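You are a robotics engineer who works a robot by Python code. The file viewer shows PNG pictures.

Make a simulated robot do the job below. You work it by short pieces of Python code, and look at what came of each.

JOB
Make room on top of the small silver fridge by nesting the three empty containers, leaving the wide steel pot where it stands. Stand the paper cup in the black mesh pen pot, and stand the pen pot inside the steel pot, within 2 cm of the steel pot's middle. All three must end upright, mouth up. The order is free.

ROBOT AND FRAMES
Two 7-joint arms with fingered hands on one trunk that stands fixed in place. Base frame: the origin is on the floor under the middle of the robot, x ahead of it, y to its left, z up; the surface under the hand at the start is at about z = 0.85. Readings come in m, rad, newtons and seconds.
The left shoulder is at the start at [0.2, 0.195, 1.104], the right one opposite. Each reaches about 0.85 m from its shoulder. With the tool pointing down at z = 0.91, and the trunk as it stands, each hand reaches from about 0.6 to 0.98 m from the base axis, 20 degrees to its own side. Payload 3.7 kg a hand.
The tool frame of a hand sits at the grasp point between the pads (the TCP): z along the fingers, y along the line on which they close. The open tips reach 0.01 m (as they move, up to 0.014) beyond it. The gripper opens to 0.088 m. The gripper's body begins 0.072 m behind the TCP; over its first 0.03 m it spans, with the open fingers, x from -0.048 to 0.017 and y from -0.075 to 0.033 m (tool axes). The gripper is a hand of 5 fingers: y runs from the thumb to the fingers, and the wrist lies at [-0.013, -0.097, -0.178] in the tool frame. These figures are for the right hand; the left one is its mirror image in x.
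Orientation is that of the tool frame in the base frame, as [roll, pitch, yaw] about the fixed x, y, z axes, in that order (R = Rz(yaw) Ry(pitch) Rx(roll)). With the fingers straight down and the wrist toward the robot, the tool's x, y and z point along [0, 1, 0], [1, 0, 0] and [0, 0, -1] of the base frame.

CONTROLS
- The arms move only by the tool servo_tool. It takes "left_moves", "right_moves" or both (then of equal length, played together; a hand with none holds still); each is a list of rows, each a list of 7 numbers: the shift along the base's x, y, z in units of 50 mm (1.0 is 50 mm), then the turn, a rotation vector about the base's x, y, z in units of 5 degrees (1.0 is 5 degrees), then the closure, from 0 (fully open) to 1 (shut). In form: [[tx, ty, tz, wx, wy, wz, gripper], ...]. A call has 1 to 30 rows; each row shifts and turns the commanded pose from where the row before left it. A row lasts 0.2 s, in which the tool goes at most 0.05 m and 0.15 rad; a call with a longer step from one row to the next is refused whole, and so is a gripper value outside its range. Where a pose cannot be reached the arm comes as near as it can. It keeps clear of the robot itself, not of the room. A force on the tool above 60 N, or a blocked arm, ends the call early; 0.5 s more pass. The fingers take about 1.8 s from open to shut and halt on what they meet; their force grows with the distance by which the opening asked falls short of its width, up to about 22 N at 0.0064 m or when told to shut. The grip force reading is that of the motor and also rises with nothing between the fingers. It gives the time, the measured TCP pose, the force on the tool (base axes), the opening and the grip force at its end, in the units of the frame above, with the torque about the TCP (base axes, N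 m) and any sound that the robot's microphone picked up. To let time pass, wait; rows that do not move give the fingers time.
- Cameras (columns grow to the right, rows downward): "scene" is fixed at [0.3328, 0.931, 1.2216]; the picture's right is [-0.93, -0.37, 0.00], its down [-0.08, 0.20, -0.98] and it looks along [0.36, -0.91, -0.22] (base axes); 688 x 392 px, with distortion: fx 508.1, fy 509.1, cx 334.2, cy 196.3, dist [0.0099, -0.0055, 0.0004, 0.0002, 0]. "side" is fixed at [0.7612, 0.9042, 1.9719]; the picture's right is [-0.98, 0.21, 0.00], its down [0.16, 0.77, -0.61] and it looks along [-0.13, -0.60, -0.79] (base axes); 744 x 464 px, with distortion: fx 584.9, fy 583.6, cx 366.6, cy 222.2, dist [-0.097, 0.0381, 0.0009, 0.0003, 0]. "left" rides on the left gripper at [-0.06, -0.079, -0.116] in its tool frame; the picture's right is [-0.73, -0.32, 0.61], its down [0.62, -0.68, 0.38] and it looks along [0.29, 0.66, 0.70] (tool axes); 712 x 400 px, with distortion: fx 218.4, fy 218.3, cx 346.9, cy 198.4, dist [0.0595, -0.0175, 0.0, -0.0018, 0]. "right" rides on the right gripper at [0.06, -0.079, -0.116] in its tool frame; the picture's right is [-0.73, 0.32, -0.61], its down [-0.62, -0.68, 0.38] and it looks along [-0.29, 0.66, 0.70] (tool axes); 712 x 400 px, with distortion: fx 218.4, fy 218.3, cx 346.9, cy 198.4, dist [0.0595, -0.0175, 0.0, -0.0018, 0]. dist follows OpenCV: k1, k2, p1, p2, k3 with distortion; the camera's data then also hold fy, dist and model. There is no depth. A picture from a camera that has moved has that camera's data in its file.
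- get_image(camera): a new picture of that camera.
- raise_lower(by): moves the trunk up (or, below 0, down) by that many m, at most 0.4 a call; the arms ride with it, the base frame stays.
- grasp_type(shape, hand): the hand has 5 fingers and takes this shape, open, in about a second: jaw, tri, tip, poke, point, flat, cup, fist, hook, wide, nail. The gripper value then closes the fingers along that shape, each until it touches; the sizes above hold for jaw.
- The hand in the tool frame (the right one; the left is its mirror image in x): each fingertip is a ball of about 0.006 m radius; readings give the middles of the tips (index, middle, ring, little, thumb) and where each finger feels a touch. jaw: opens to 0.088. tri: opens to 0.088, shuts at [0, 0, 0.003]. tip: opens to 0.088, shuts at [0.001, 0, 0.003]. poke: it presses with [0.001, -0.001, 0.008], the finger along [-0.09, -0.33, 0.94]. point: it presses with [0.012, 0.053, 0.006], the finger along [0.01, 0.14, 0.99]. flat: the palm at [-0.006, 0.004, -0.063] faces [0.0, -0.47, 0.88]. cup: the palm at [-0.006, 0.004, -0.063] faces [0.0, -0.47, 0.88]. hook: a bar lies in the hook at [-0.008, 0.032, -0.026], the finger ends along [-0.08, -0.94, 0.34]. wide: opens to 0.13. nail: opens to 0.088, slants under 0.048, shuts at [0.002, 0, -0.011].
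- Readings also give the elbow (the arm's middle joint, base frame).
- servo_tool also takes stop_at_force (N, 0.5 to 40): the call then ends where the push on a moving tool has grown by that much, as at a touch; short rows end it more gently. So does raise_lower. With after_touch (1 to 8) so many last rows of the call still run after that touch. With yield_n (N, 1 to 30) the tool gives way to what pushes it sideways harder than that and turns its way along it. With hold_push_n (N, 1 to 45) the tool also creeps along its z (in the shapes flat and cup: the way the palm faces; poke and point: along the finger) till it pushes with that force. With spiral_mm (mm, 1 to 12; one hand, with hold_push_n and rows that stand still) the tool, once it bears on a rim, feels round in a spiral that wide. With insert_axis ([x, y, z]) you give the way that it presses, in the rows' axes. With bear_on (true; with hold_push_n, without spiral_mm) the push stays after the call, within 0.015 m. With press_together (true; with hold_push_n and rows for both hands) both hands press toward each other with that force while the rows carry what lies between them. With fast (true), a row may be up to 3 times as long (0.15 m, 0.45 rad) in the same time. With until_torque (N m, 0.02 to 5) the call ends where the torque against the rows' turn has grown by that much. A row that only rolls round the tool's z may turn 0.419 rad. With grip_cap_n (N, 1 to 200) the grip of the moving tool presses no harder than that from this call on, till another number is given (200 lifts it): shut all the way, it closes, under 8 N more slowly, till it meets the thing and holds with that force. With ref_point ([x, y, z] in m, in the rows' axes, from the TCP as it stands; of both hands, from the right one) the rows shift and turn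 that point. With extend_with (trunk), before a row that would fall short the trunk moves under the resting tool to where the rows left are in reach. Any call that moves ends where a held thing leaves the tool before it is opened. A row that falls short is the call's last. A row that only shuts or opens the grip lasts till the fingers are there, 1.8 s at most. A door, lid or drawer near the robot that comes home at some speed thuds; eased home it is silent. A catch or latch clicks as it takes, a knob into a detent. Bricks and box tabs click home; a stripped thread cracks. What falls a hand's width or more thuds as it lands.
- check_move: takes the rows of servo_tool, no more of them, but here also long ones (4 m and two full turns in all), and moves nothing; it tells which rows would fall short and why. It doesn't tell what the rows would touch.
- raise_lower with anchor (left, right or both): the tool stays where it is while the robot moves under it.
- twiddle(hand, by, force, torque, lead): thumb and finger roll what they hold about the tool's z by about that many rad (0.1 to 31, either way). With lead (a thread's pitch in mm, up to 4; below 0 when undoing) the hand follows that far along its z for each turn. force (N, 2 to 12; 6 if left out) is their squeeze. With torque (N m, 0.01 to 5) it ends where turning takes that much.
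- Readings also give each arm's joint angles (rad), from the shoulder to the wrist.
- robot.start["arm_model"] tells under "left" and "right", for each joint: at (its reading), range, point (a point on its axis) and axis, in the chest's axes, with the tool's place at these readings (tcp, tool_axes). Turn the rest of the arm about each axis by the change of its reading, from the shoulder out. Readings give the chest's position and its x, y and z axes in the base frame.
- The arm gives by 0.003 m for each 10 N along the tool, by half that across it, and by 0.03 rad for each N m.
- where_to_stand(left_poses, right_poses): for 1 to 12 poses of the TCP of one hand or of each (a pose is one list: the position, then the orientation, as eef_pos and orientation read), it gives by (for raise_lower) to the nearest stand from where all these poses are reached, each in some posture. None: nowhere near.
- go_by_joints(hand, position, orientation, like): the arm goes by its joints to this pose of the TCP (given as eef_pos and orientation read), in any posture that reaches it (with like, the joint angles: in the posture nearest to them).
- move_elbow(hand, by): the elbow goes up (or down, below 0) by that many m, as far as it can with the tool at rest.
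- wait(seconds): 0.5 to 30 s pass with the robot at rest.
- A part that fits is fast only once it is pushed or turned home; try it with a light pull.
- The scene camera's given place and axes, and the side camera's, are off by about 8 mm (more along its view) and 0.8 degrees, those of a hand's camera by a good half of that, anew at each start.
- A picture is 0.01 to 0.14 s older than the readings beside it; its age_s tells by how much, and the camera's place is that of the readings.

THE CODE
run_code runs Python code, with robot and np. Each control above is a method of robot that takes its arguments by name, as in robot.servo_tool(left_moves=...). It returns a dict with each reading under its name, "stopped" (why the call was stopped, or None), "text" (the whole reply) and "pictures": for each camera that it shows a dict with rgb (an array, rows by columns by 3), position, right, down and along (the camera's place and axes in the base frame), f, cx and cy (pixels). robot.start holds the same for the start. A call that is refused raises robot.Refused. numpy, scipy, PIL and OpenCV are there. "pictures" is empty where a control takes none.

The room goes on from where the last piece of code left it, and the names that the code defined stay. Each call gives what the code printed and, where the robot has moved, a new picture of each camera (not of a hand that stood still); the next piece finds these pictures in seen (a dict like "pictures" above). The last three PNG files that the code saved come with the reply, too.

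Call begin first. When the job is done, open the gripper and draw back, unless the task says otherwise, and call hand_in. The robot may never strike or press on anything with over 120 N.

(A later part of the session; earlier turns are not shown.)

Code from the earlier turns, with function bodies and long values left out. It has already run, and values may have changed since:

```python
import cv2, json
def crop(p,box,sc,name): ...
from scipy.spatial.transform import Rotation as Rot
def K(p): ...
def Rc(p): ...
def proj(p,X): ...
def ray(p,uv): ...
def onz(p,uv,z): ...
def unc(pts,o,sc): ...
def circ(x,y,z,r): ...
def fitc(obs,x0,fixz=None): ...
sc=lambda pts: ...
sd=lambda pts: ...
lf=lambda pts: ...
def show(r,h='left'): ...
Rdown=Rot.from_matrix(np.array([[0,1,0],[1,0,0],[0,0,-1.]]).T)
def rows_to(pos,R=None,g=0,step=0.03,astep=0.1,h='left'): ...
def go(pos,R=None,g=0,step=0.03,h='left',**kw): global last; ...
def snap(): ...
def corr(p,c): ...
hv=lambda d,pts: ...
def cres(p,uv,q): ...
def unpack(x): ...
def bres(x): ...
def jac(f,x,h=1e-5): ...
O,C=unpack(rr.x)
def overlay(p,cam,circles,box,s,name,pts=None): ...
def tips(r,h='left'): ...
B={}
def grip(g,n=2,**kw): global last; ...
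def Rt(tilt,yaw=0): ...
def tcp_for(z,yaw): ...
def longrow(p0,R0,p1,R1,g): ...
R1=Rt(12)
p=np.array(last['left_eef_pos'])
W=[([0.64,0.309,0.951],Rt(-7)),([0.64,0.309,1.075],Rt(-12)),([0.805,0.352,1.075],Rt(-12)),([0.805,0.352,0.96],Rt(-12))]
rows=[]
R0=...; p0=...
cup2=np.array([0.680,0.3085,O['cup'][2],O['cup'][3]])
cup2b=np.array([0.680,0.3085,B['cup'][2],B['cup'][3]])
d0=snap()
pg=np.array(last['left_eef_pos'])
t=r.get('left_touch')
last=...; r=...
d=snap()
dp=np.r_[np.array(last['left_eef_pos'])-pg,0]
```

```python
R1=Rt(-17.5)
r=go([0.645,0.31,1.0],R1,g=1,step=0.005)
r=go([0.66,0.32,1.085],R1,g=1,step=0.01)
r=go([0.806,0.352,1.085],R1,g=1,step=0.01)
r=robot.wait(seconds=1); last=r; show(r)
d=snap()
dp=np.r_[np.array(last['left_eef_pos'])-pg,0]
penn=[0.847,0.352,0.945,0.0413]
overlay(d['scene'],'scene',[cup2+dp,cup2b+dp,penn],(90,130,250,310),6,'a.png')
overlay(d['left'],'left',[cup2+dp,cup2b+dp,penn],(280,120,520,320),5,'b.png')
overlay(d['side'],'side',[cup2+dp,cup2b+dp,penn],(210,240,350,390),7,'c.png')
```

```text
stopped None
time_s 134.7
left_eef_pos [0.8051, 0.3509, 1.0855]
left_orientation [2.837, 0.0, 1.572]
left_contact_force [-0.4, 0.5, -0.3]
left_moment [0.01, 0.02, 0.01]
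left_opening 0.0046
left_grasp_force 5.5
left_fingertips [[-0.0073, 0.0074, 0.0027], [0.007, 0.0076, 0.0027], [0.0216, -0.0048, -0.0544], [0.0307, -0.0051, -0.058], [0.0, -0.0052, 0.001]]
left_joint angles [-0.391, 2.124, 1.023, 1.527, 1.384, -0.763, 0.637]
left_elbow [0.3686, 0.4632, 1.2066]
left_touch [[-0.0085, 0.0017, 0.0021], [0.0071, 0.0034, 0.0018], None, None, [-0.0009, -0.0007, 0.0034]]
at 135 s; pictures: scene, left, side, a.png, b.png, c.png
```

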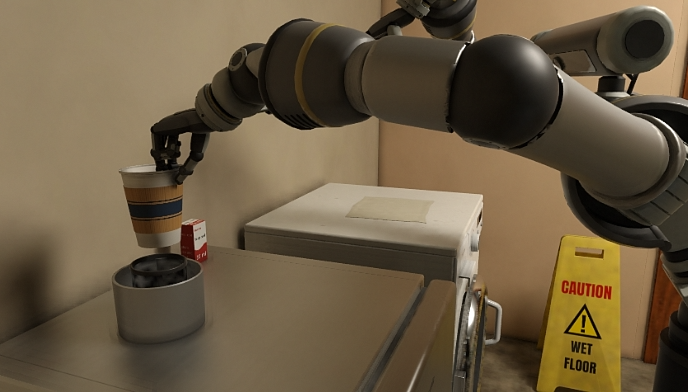

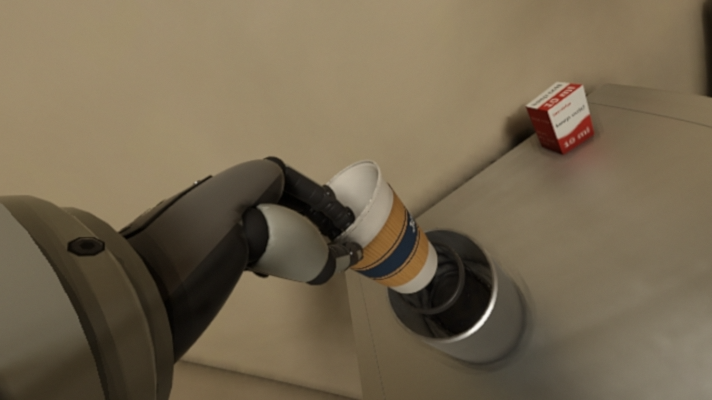

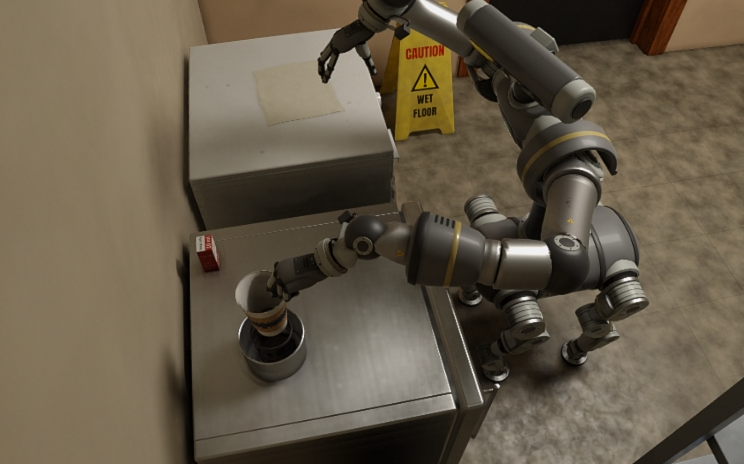

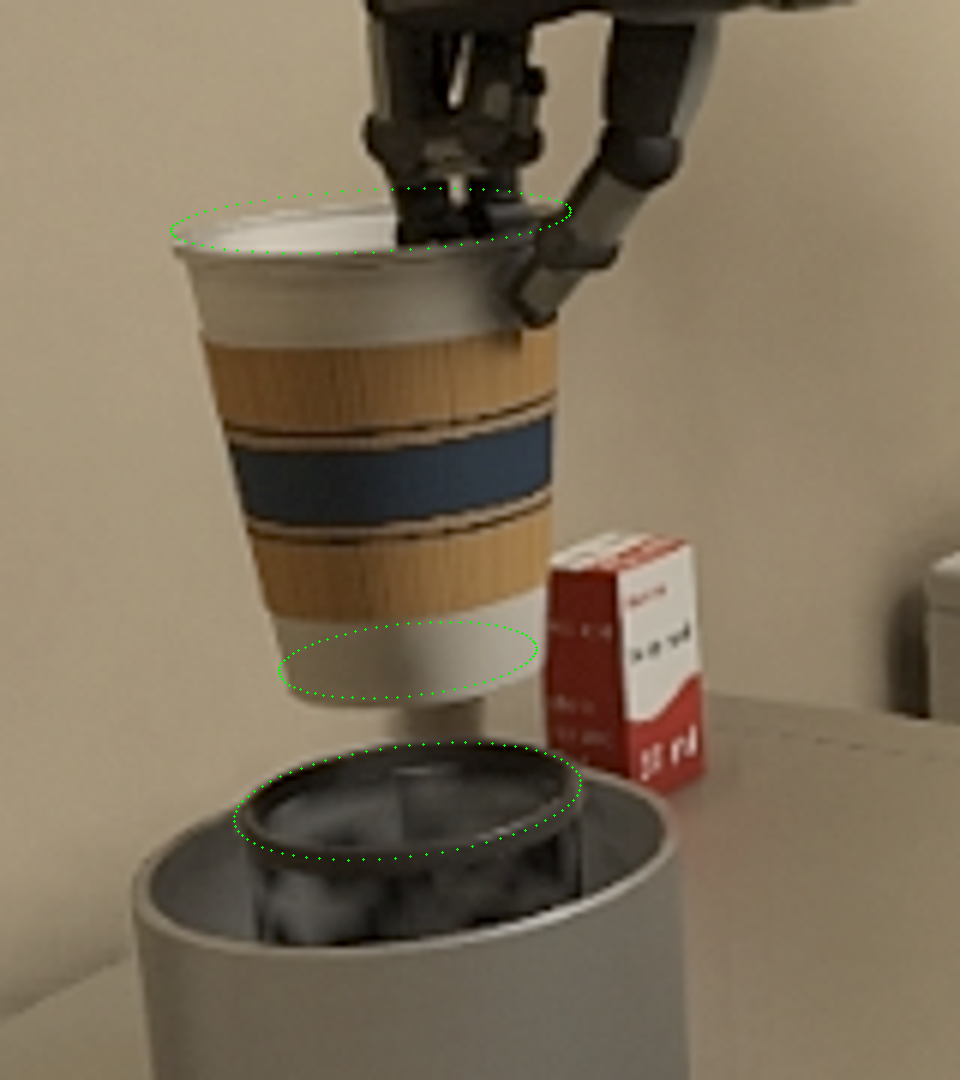

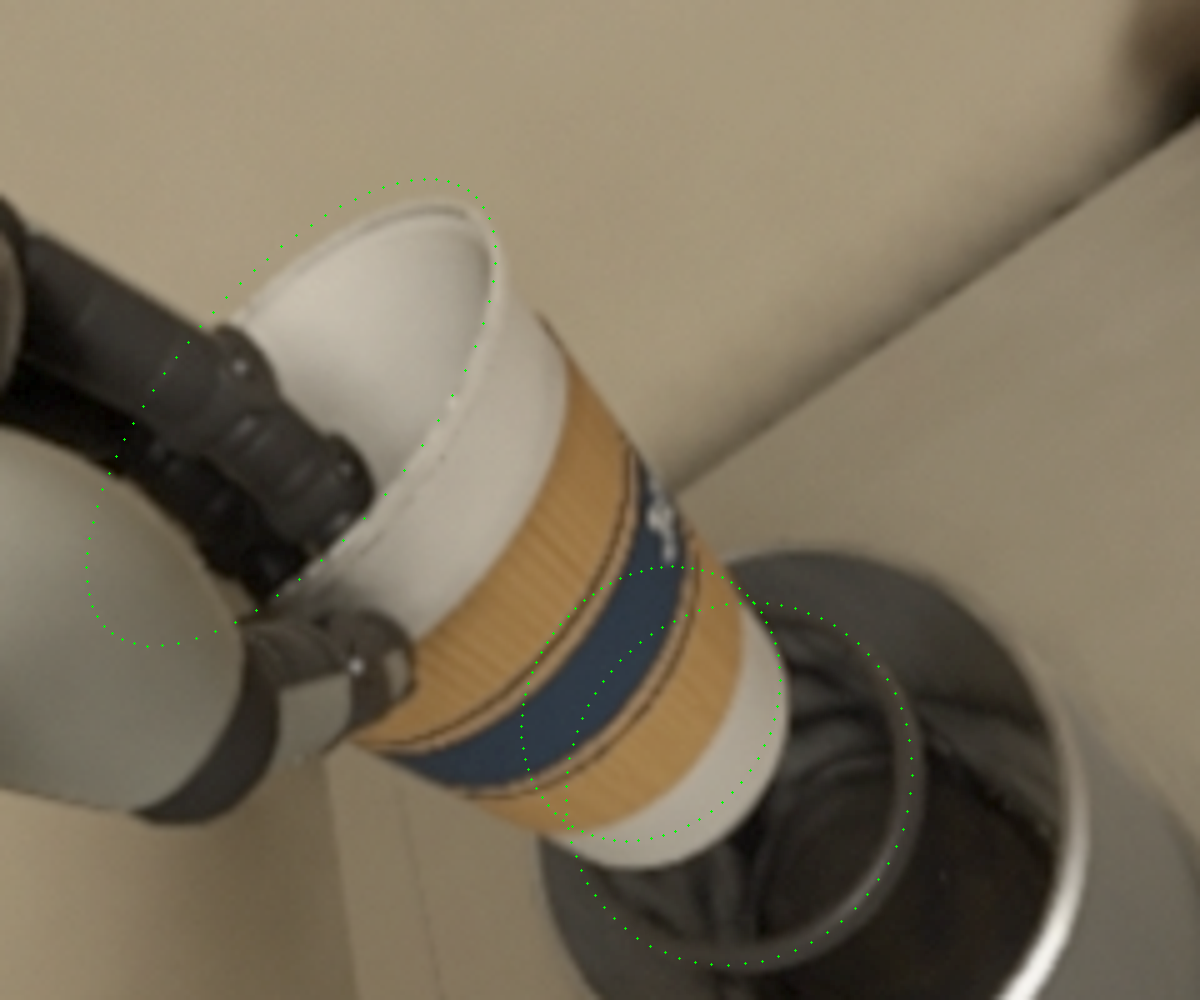

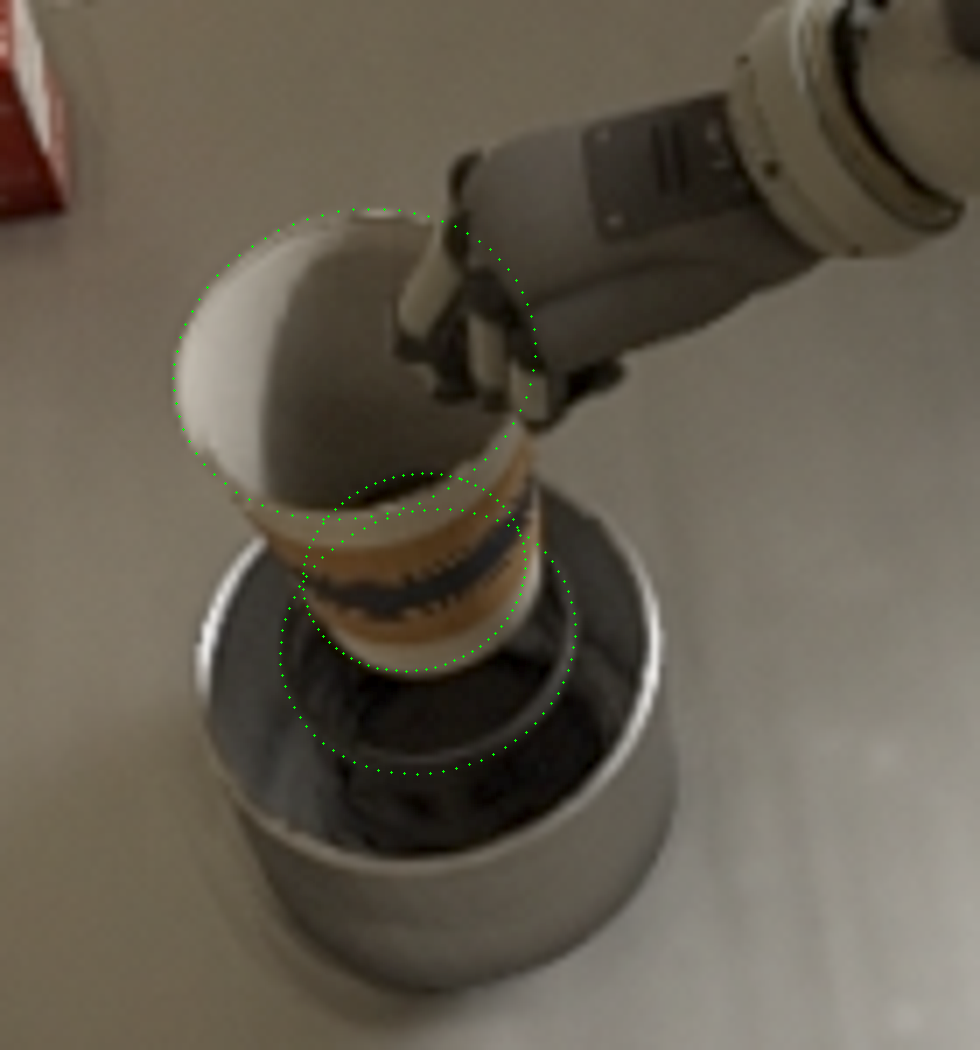

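```python
R1=Rt(-19.3)
r=go([0.8065,0.3515,1.07],R1,g=1,step=0.005)
r=go([0.8065,0.3515,1.01],R1,g=1,step=0.004,stop_at_force=2)
r=robot.wait(seconds=0.5); last=r; show(r); print(r.get('left_mean force'))
def look():
    d=snap()
    dp=np.r_[np.array(last['left_eef_pos'])-pg,0]+[0,0,-0.002,0]
    overlay(d['scene'],'scene',[cup2+dp,cup2b+dp,penn],(90,170,250,350),6,'a.png')
    overlay(d['left'],'left',[cup2+dp,penn],(280,120,520,320),5,'b.png')
    overlay(d['side'],'side',[cup2+dp,penn],(210,240,350,390),7,'c.png')
    return d
d=look()
```

```text
stopped None
time_s 140.0
left_eef_pos [0.8056, 0.3526, 1.0085]
left_orientation [2.803, 0.001, 1.57]
left_contact_force [-0.8, 1.0, 0.6]
left_moment [0.03, 0.01, -0.01]
left_opening 0.0046
left_grasp_force 4.9
left_fingertips [[-0.0073, 0.0074, 0.0027], [0.007, 0.0076, 0.0027], [0.0216, -0.0048, -0.0544], [0.0307, -0.0051, -0.058], [0.0, -0.0052, 0.001]]
left_joint angles [-0.499, 2.082, 0.958, 1.611, 1.129, -0.609, 0.86]
left_elbow [0.3688, 0.4745, 1.1797]
left_touch [[-0.0088, 0.0013, 0.0027], [0.0083, 0.0032, 0.0022], None, None, [-0.0013, 0.0001, 0.003]]
[-0.1, -0.15, 0.08]
at 140 s; pictures: scene, left, side, a.png, b.png, c.png
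```

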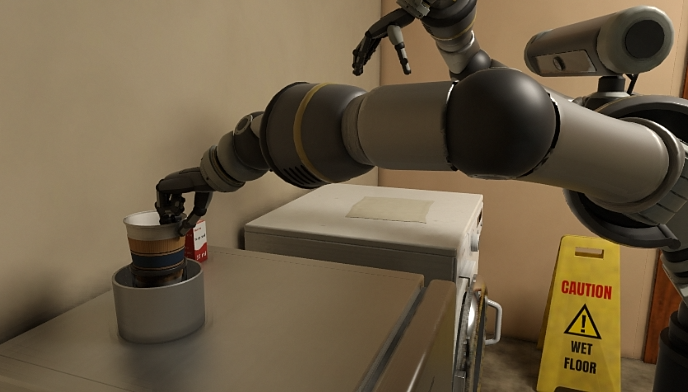

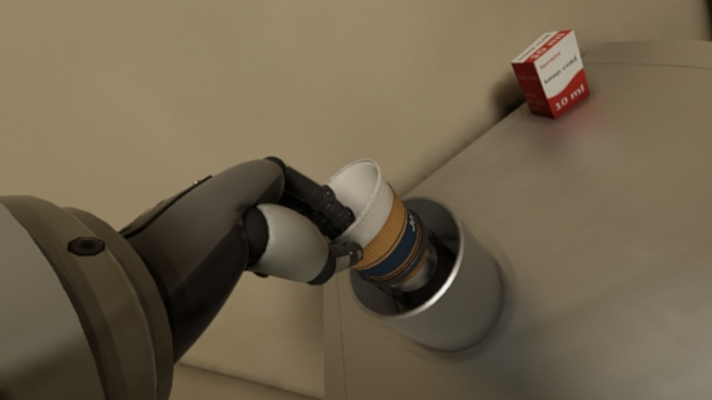

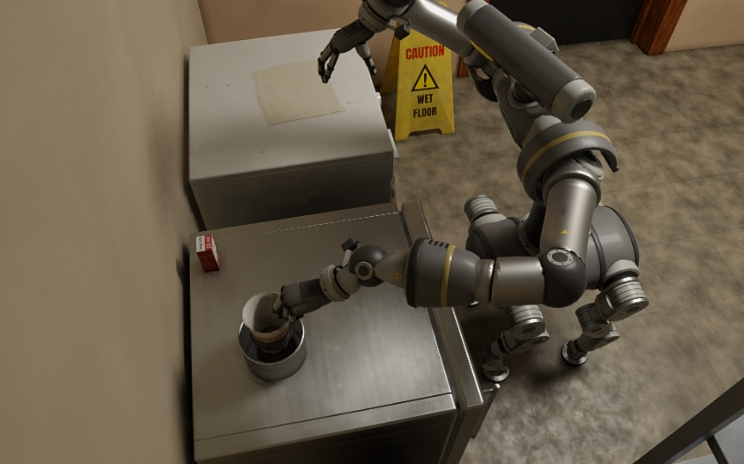

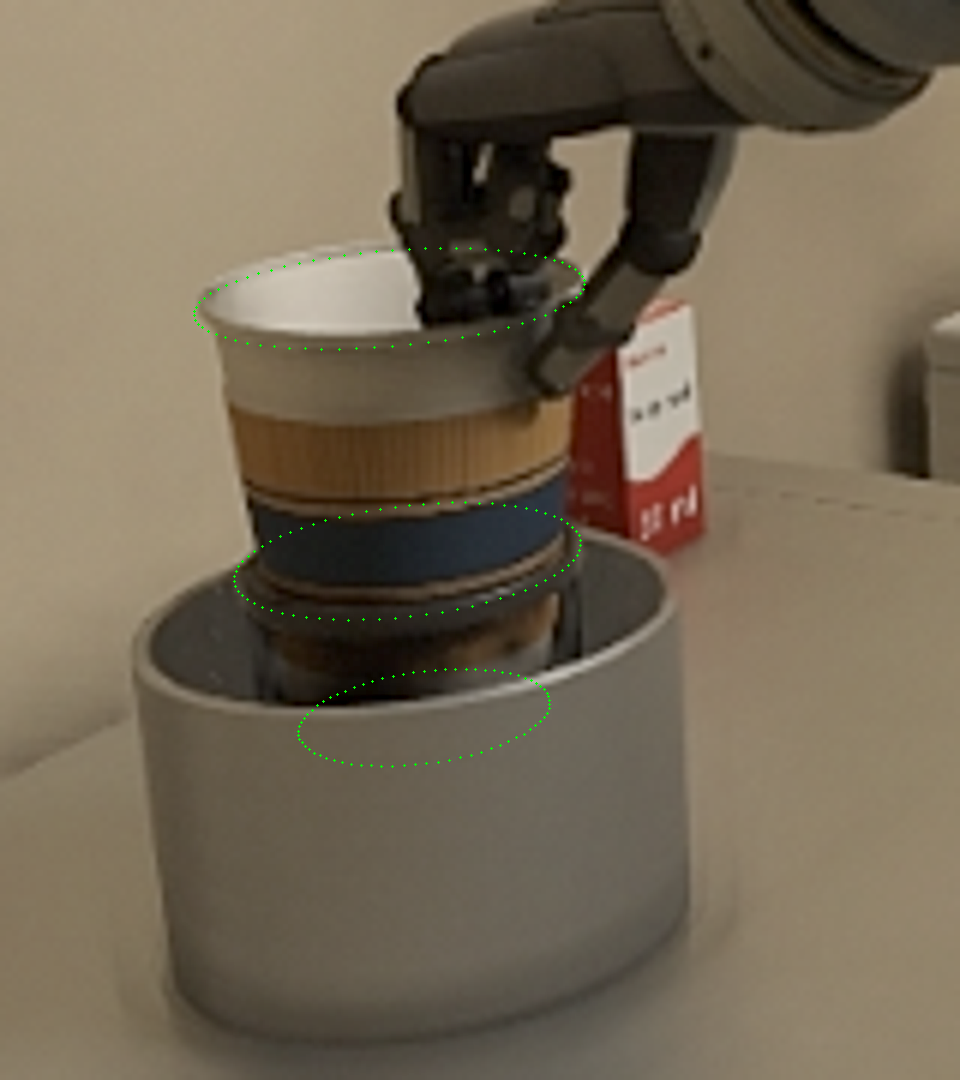

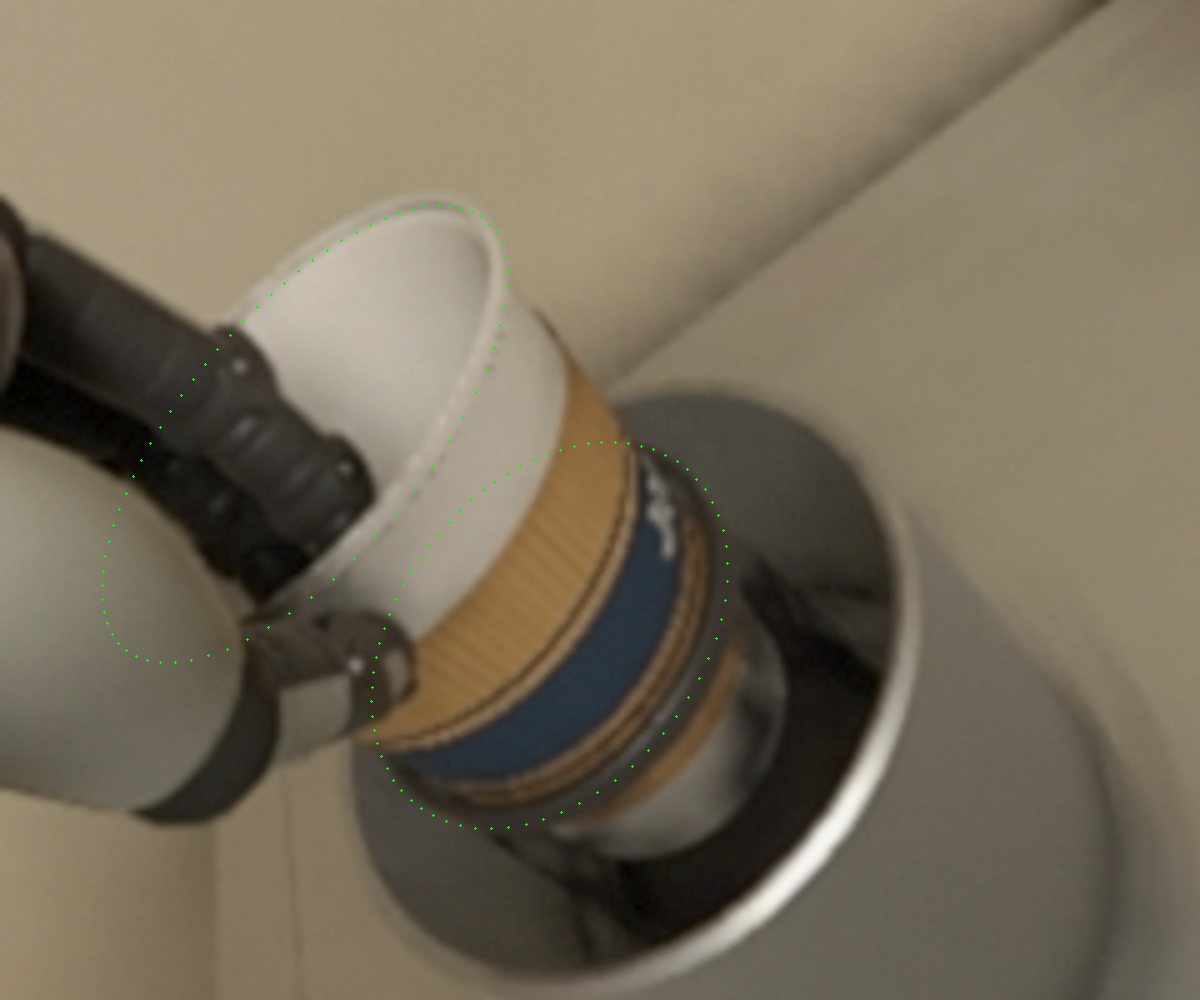

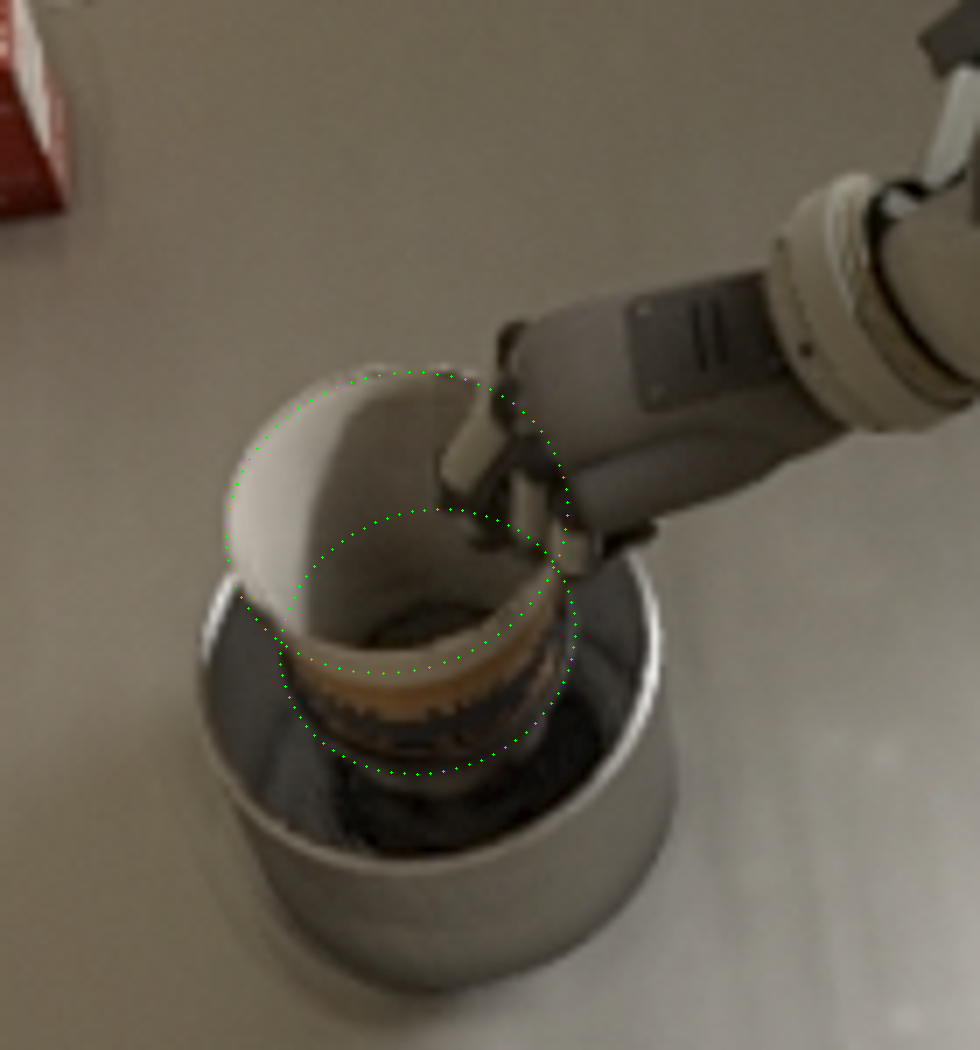

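```python
def gray(p): return cv2.GaussianBlur(cv2.cvtColor(p['rgb'],cv2.COLOR_RGB2GRAY).astype(np.float32),(0,0),0.8)
ref=gray(d['left'])[155:200,345:388]
def shift(p):
    g=gray(p)[140:215,330:403]
    m=cv2.matchTemplate(g,ref,cv2.TM_CCOEFF_NORMED); _,mx,_,loc=cv2.minMaxLoc(m); return loc[0]-15,loc[1]-15,round(mx,3)
for i in range(8):
    r=robot.servo_tool(left_moves=[[0,0,-0.03,0,0,0,1]]*2,stop_at_force=2); st=r['stopped']
    r=robot.wait(seconds=1); last=r
    s=shift(robot.get_image(camera='left')['pictures']['left'])
    print(st,r['left_eef_pos'],r['left_mean force'],s)
    if st or r['left_mean force'][2]>0.45 or abs(s[0])+abs(s[1])>=3: break
d=look()
```

```text
None [0.8069, 0.3527, 1.0069] [-0.31, -0.01, 0.6] (1, -2, 0.952)
at 142 s; pictures: scene, side, a.png, b.png, c.png
```

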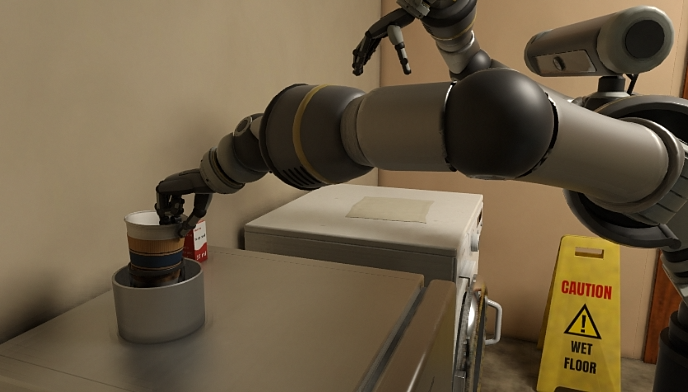

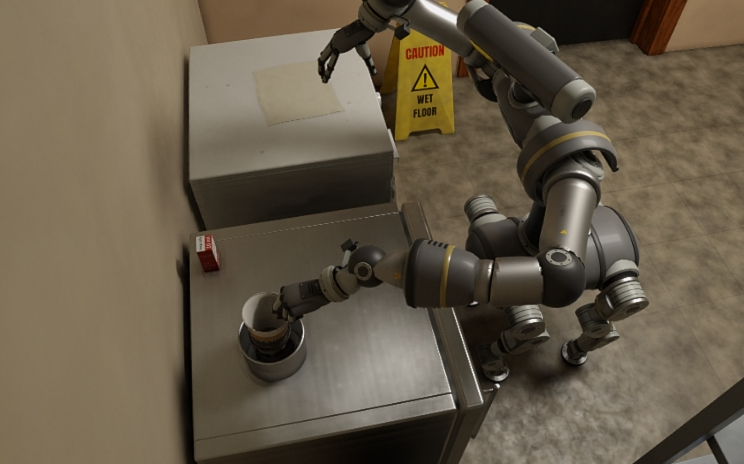

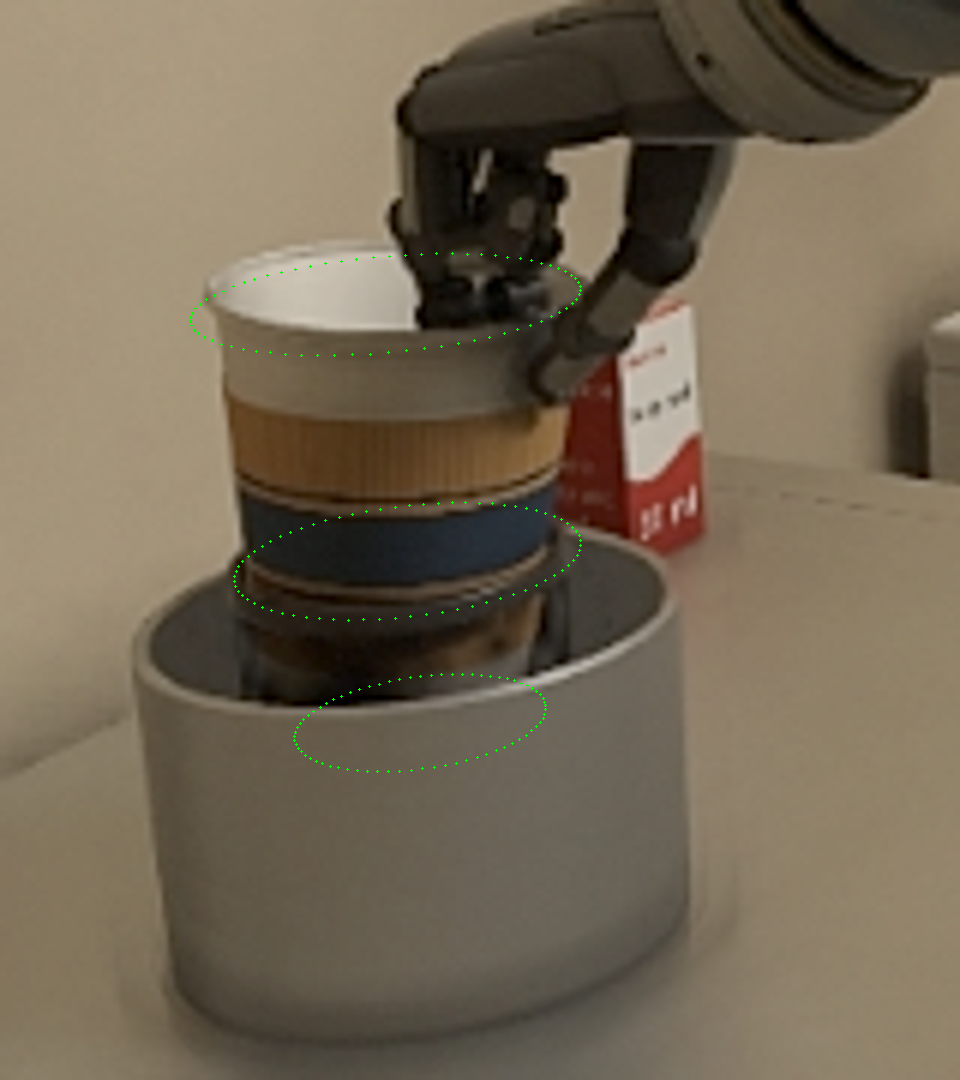

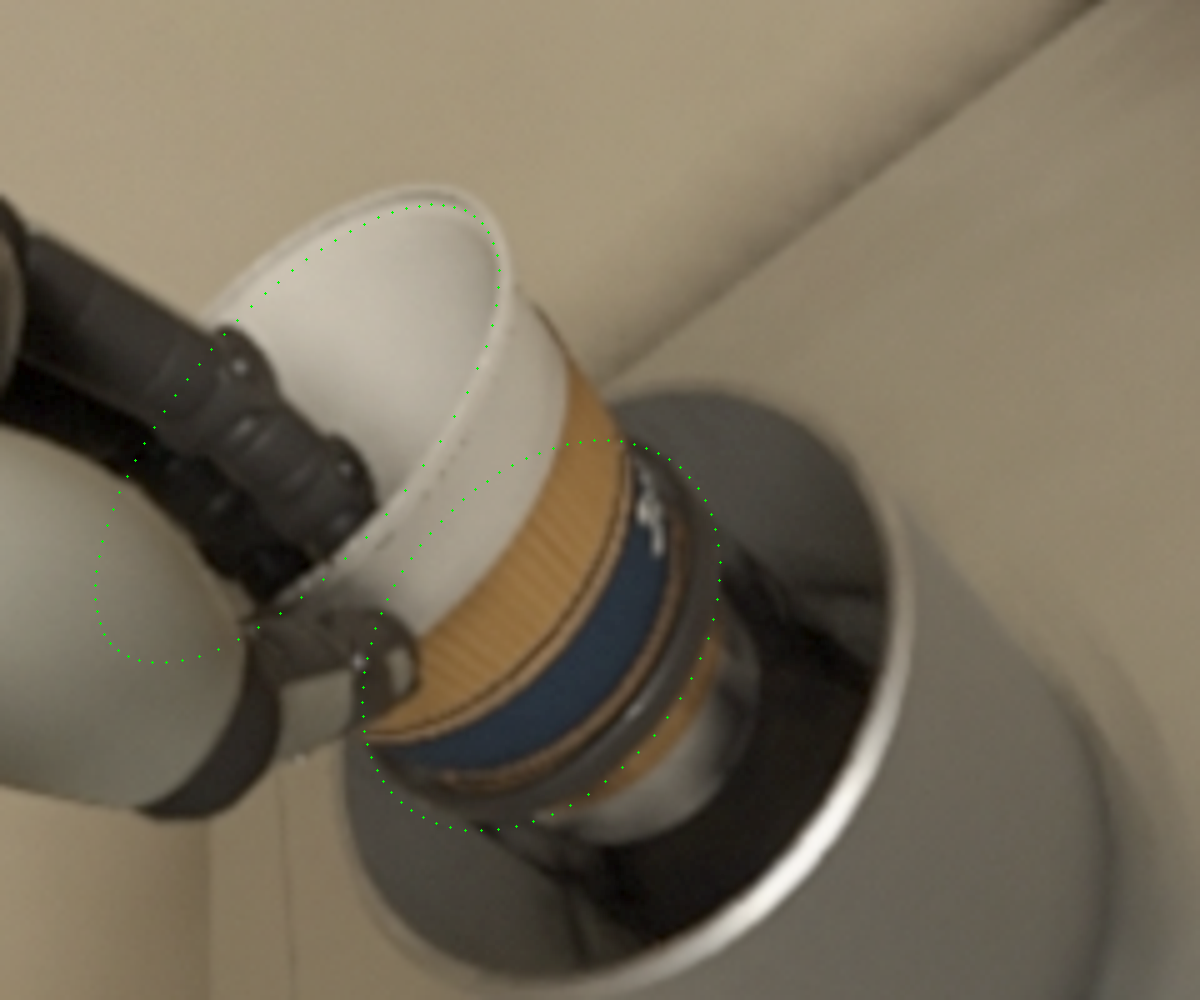

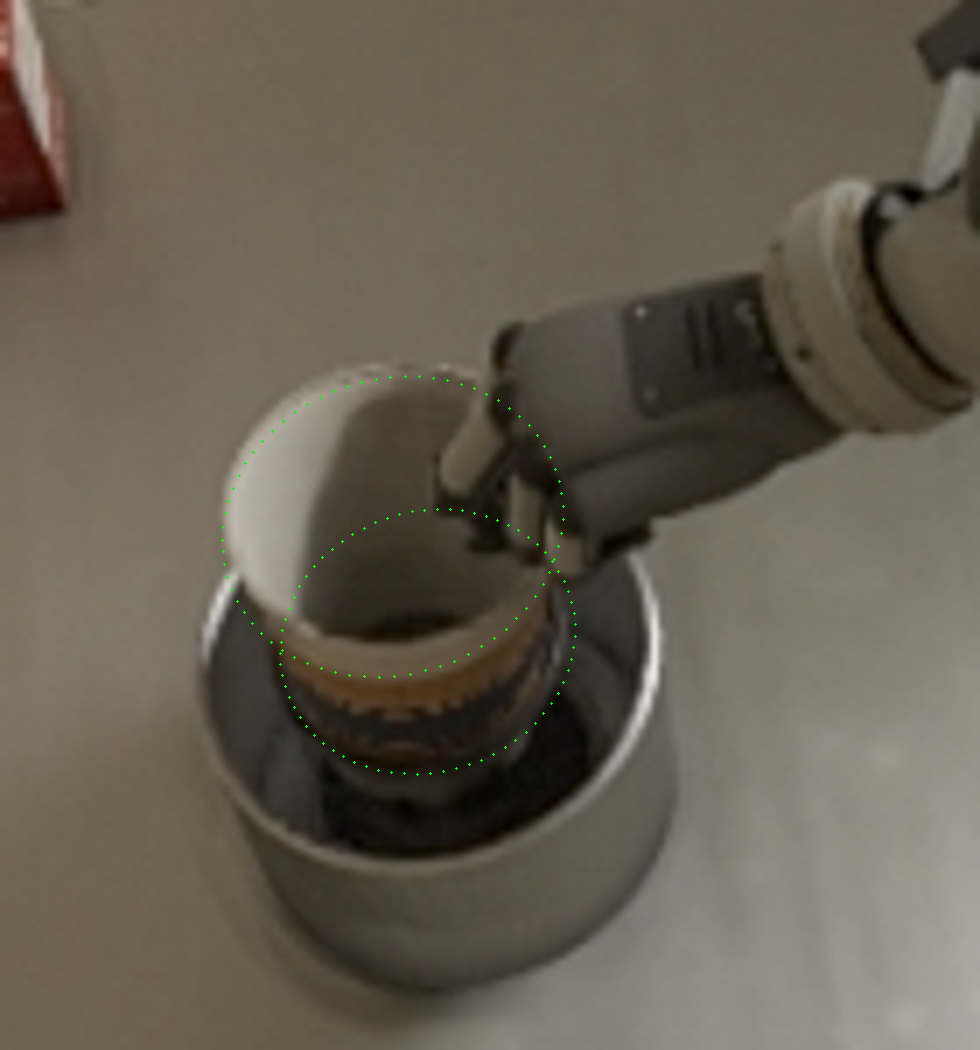

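```python
r=robot.servo_tool(left_moves=[[-0.012,-0.005,0.02,0,0,0,1]]*2); r=robot.wait(seconds=1); last=r
print(r['left_eef_pos'],r['left_mean force'],shift(robot.get_image(camera='left')['pictures']['left']))
d=snap(); crop(d['scene'],(90,170,250,350),6,'c.png')
r=robot.servo_tool(left_moves=[[0,0,0,0,0,0,g] for g in (0.92,0.86,0.8,0.74,0.7,0.7)]); r=robot.wait(seconds=1); last=r; show(r)
d=snap()
overlay(d['scene'],'scene',[penn],(90,170,250,350),6,'a.png')
overlay(d['left'],'left',[penn],(280,120,520,320),5,'b.png')
```

```text
[0.8059, 0.3516, 1.0082] [-0.09, 0.11, 0.08] (-1, -1, 0.974)
stopped None
time_s 146.6
left_eef_pos [0.8059, 0.3516, 1.0083]
left_orientation [2.803, 0.001, 1.57]
left_contact_force [0.9, 0.6, 0.0]
left_moment [0.0, -0.02, 0.0]
left_opening 0.0277
left_grasp_force 0.1
left_fingertips [[-0.0071, 0.0189, 0.0033], [0.0069, 0.0194, 0.0024], [0.0213, -0.006, -0.0453], [0.03, -0.0073, -0.0524], [-0.0005, -0.0192, 0.0016]]
left_joint angles [-0.501, 2.084, 0.958, 1.611, 1.124, -0.609, 0.866]
left_elbow [0.3684, 0.4777, 1.1808]
at 147 s; pictures: scene, left, side, c.png, a.png, b.png
```

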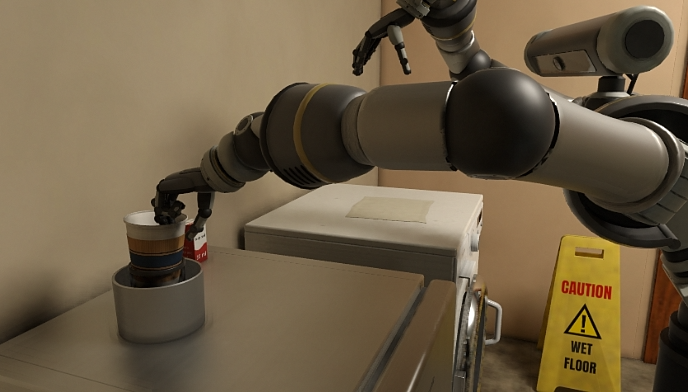

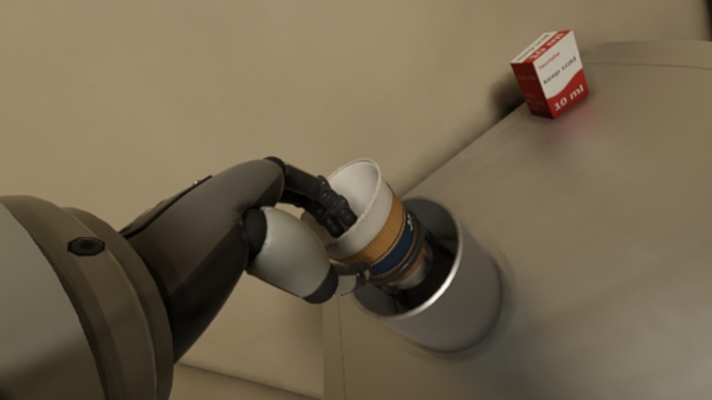

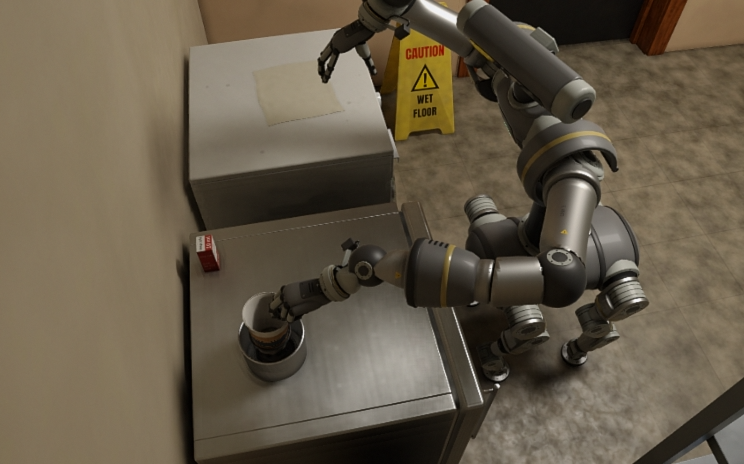

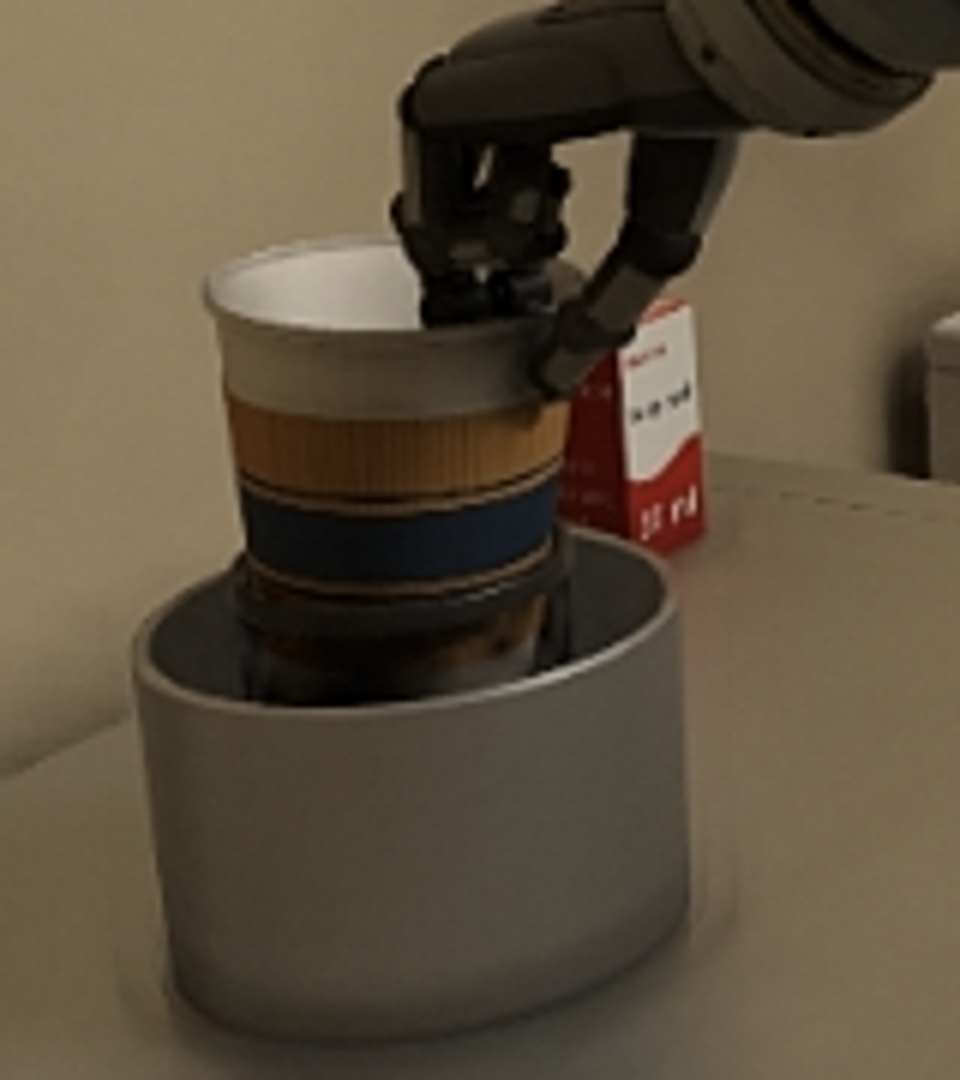

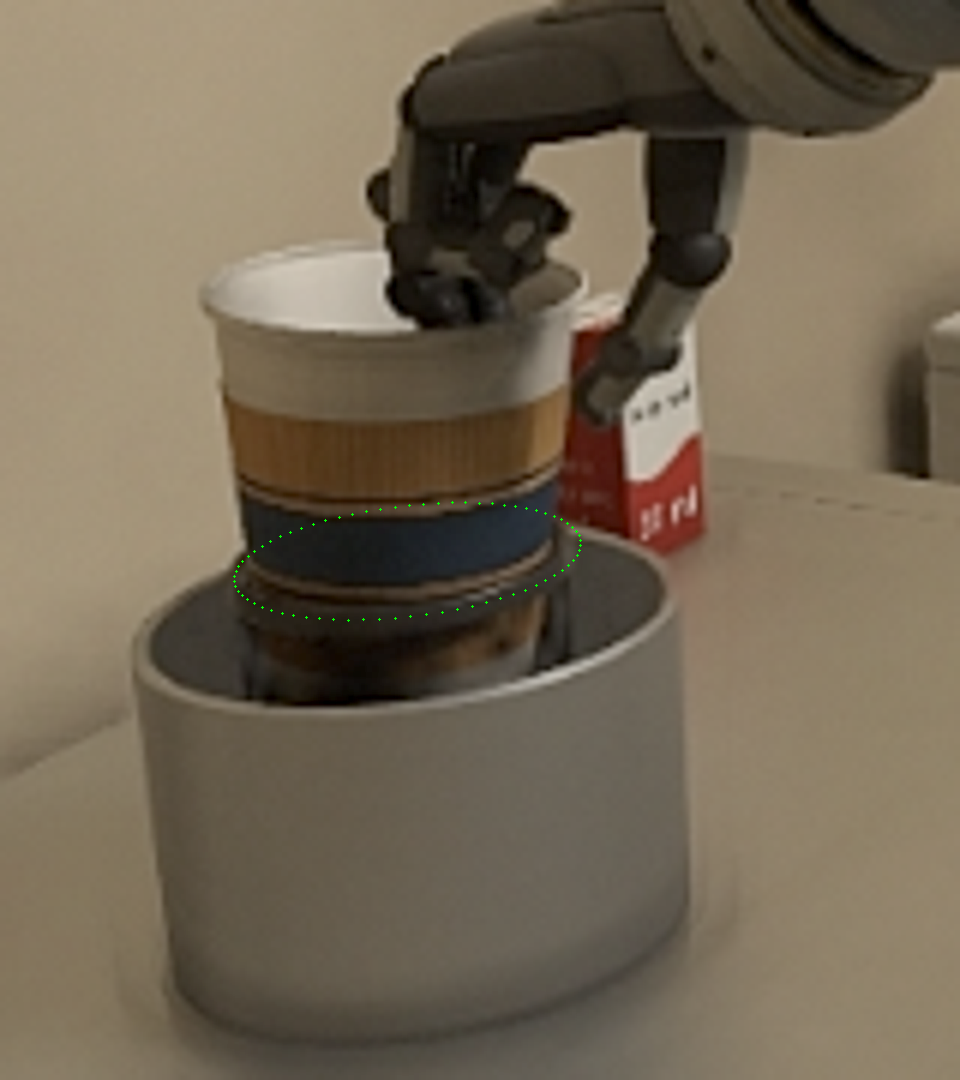

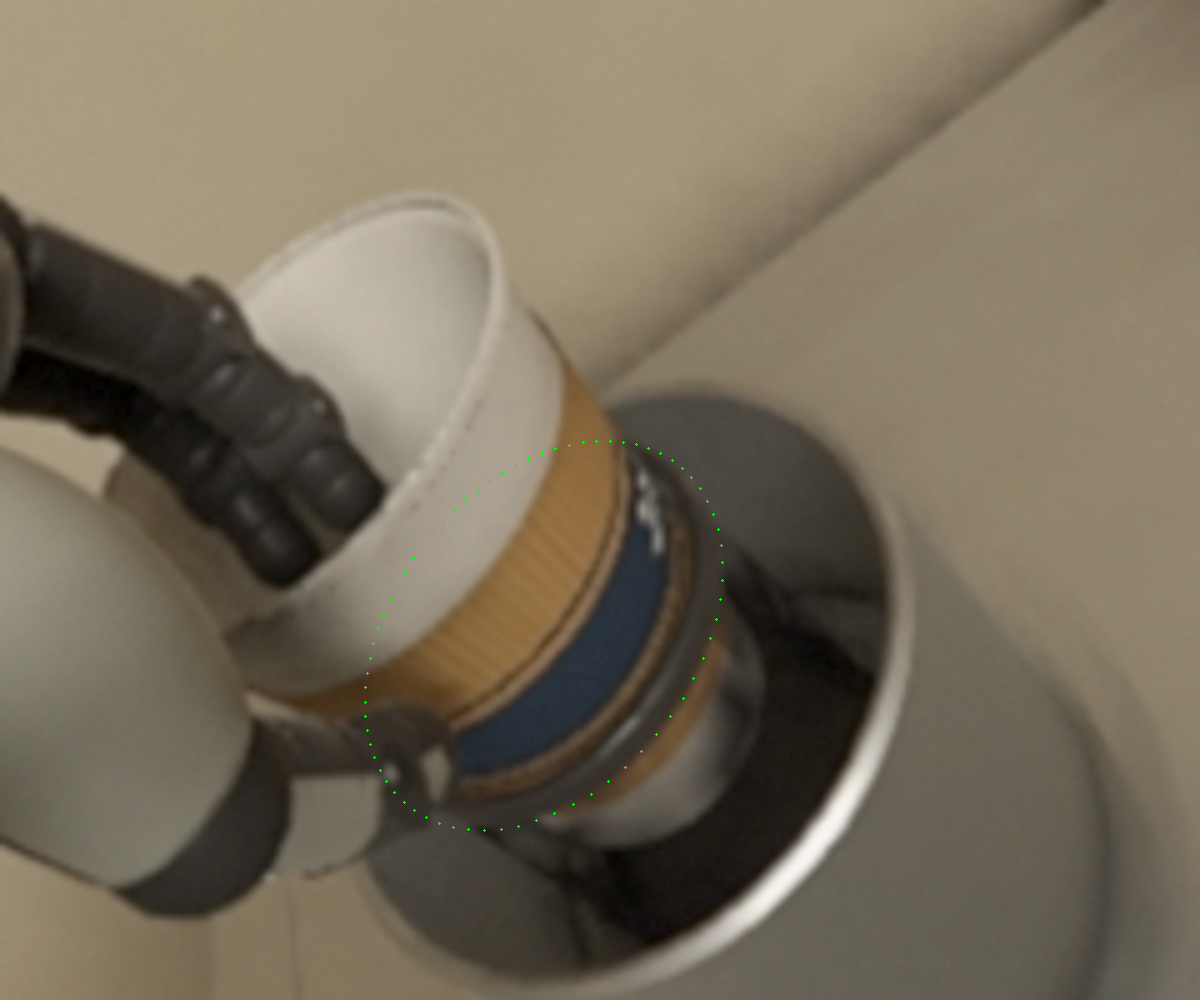

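```python
p=np.array(last['left_eef_pos'])
r=go([p[0]-0.003,p[1],1.06],None,g=0.7,step=0.006,stop_at_force=2); print(r['stopped'],r['left_eef_pos'])
r=go([0.78,0.39,1.12],Rdown,g=0.7,step=0.02); r=robot.wait(seconds=1); last=r
dA=snap()
r=go([0.66,0.42,1.12],Rdown,g=0.7,step=0.025); r=robot.wait(seconds=2); last=r
dB=snap()
overlay(dB['scene'],'scene',[O['pot'],B['pot']],(90,180,230,350),6,'a.png')
overlay(dA['left'],'left',[O['pot']],(320,120,520,300),6,'b.png')
overlay(dB['side'],'side',[O['pot'],B['pot']],(210,260,350,390),7,'c.png')
```

```text
None [0.8019, 0.3507, 1.0597]
at 155 s; pictures: scene, left, side, a.png, b.png, c.png
```

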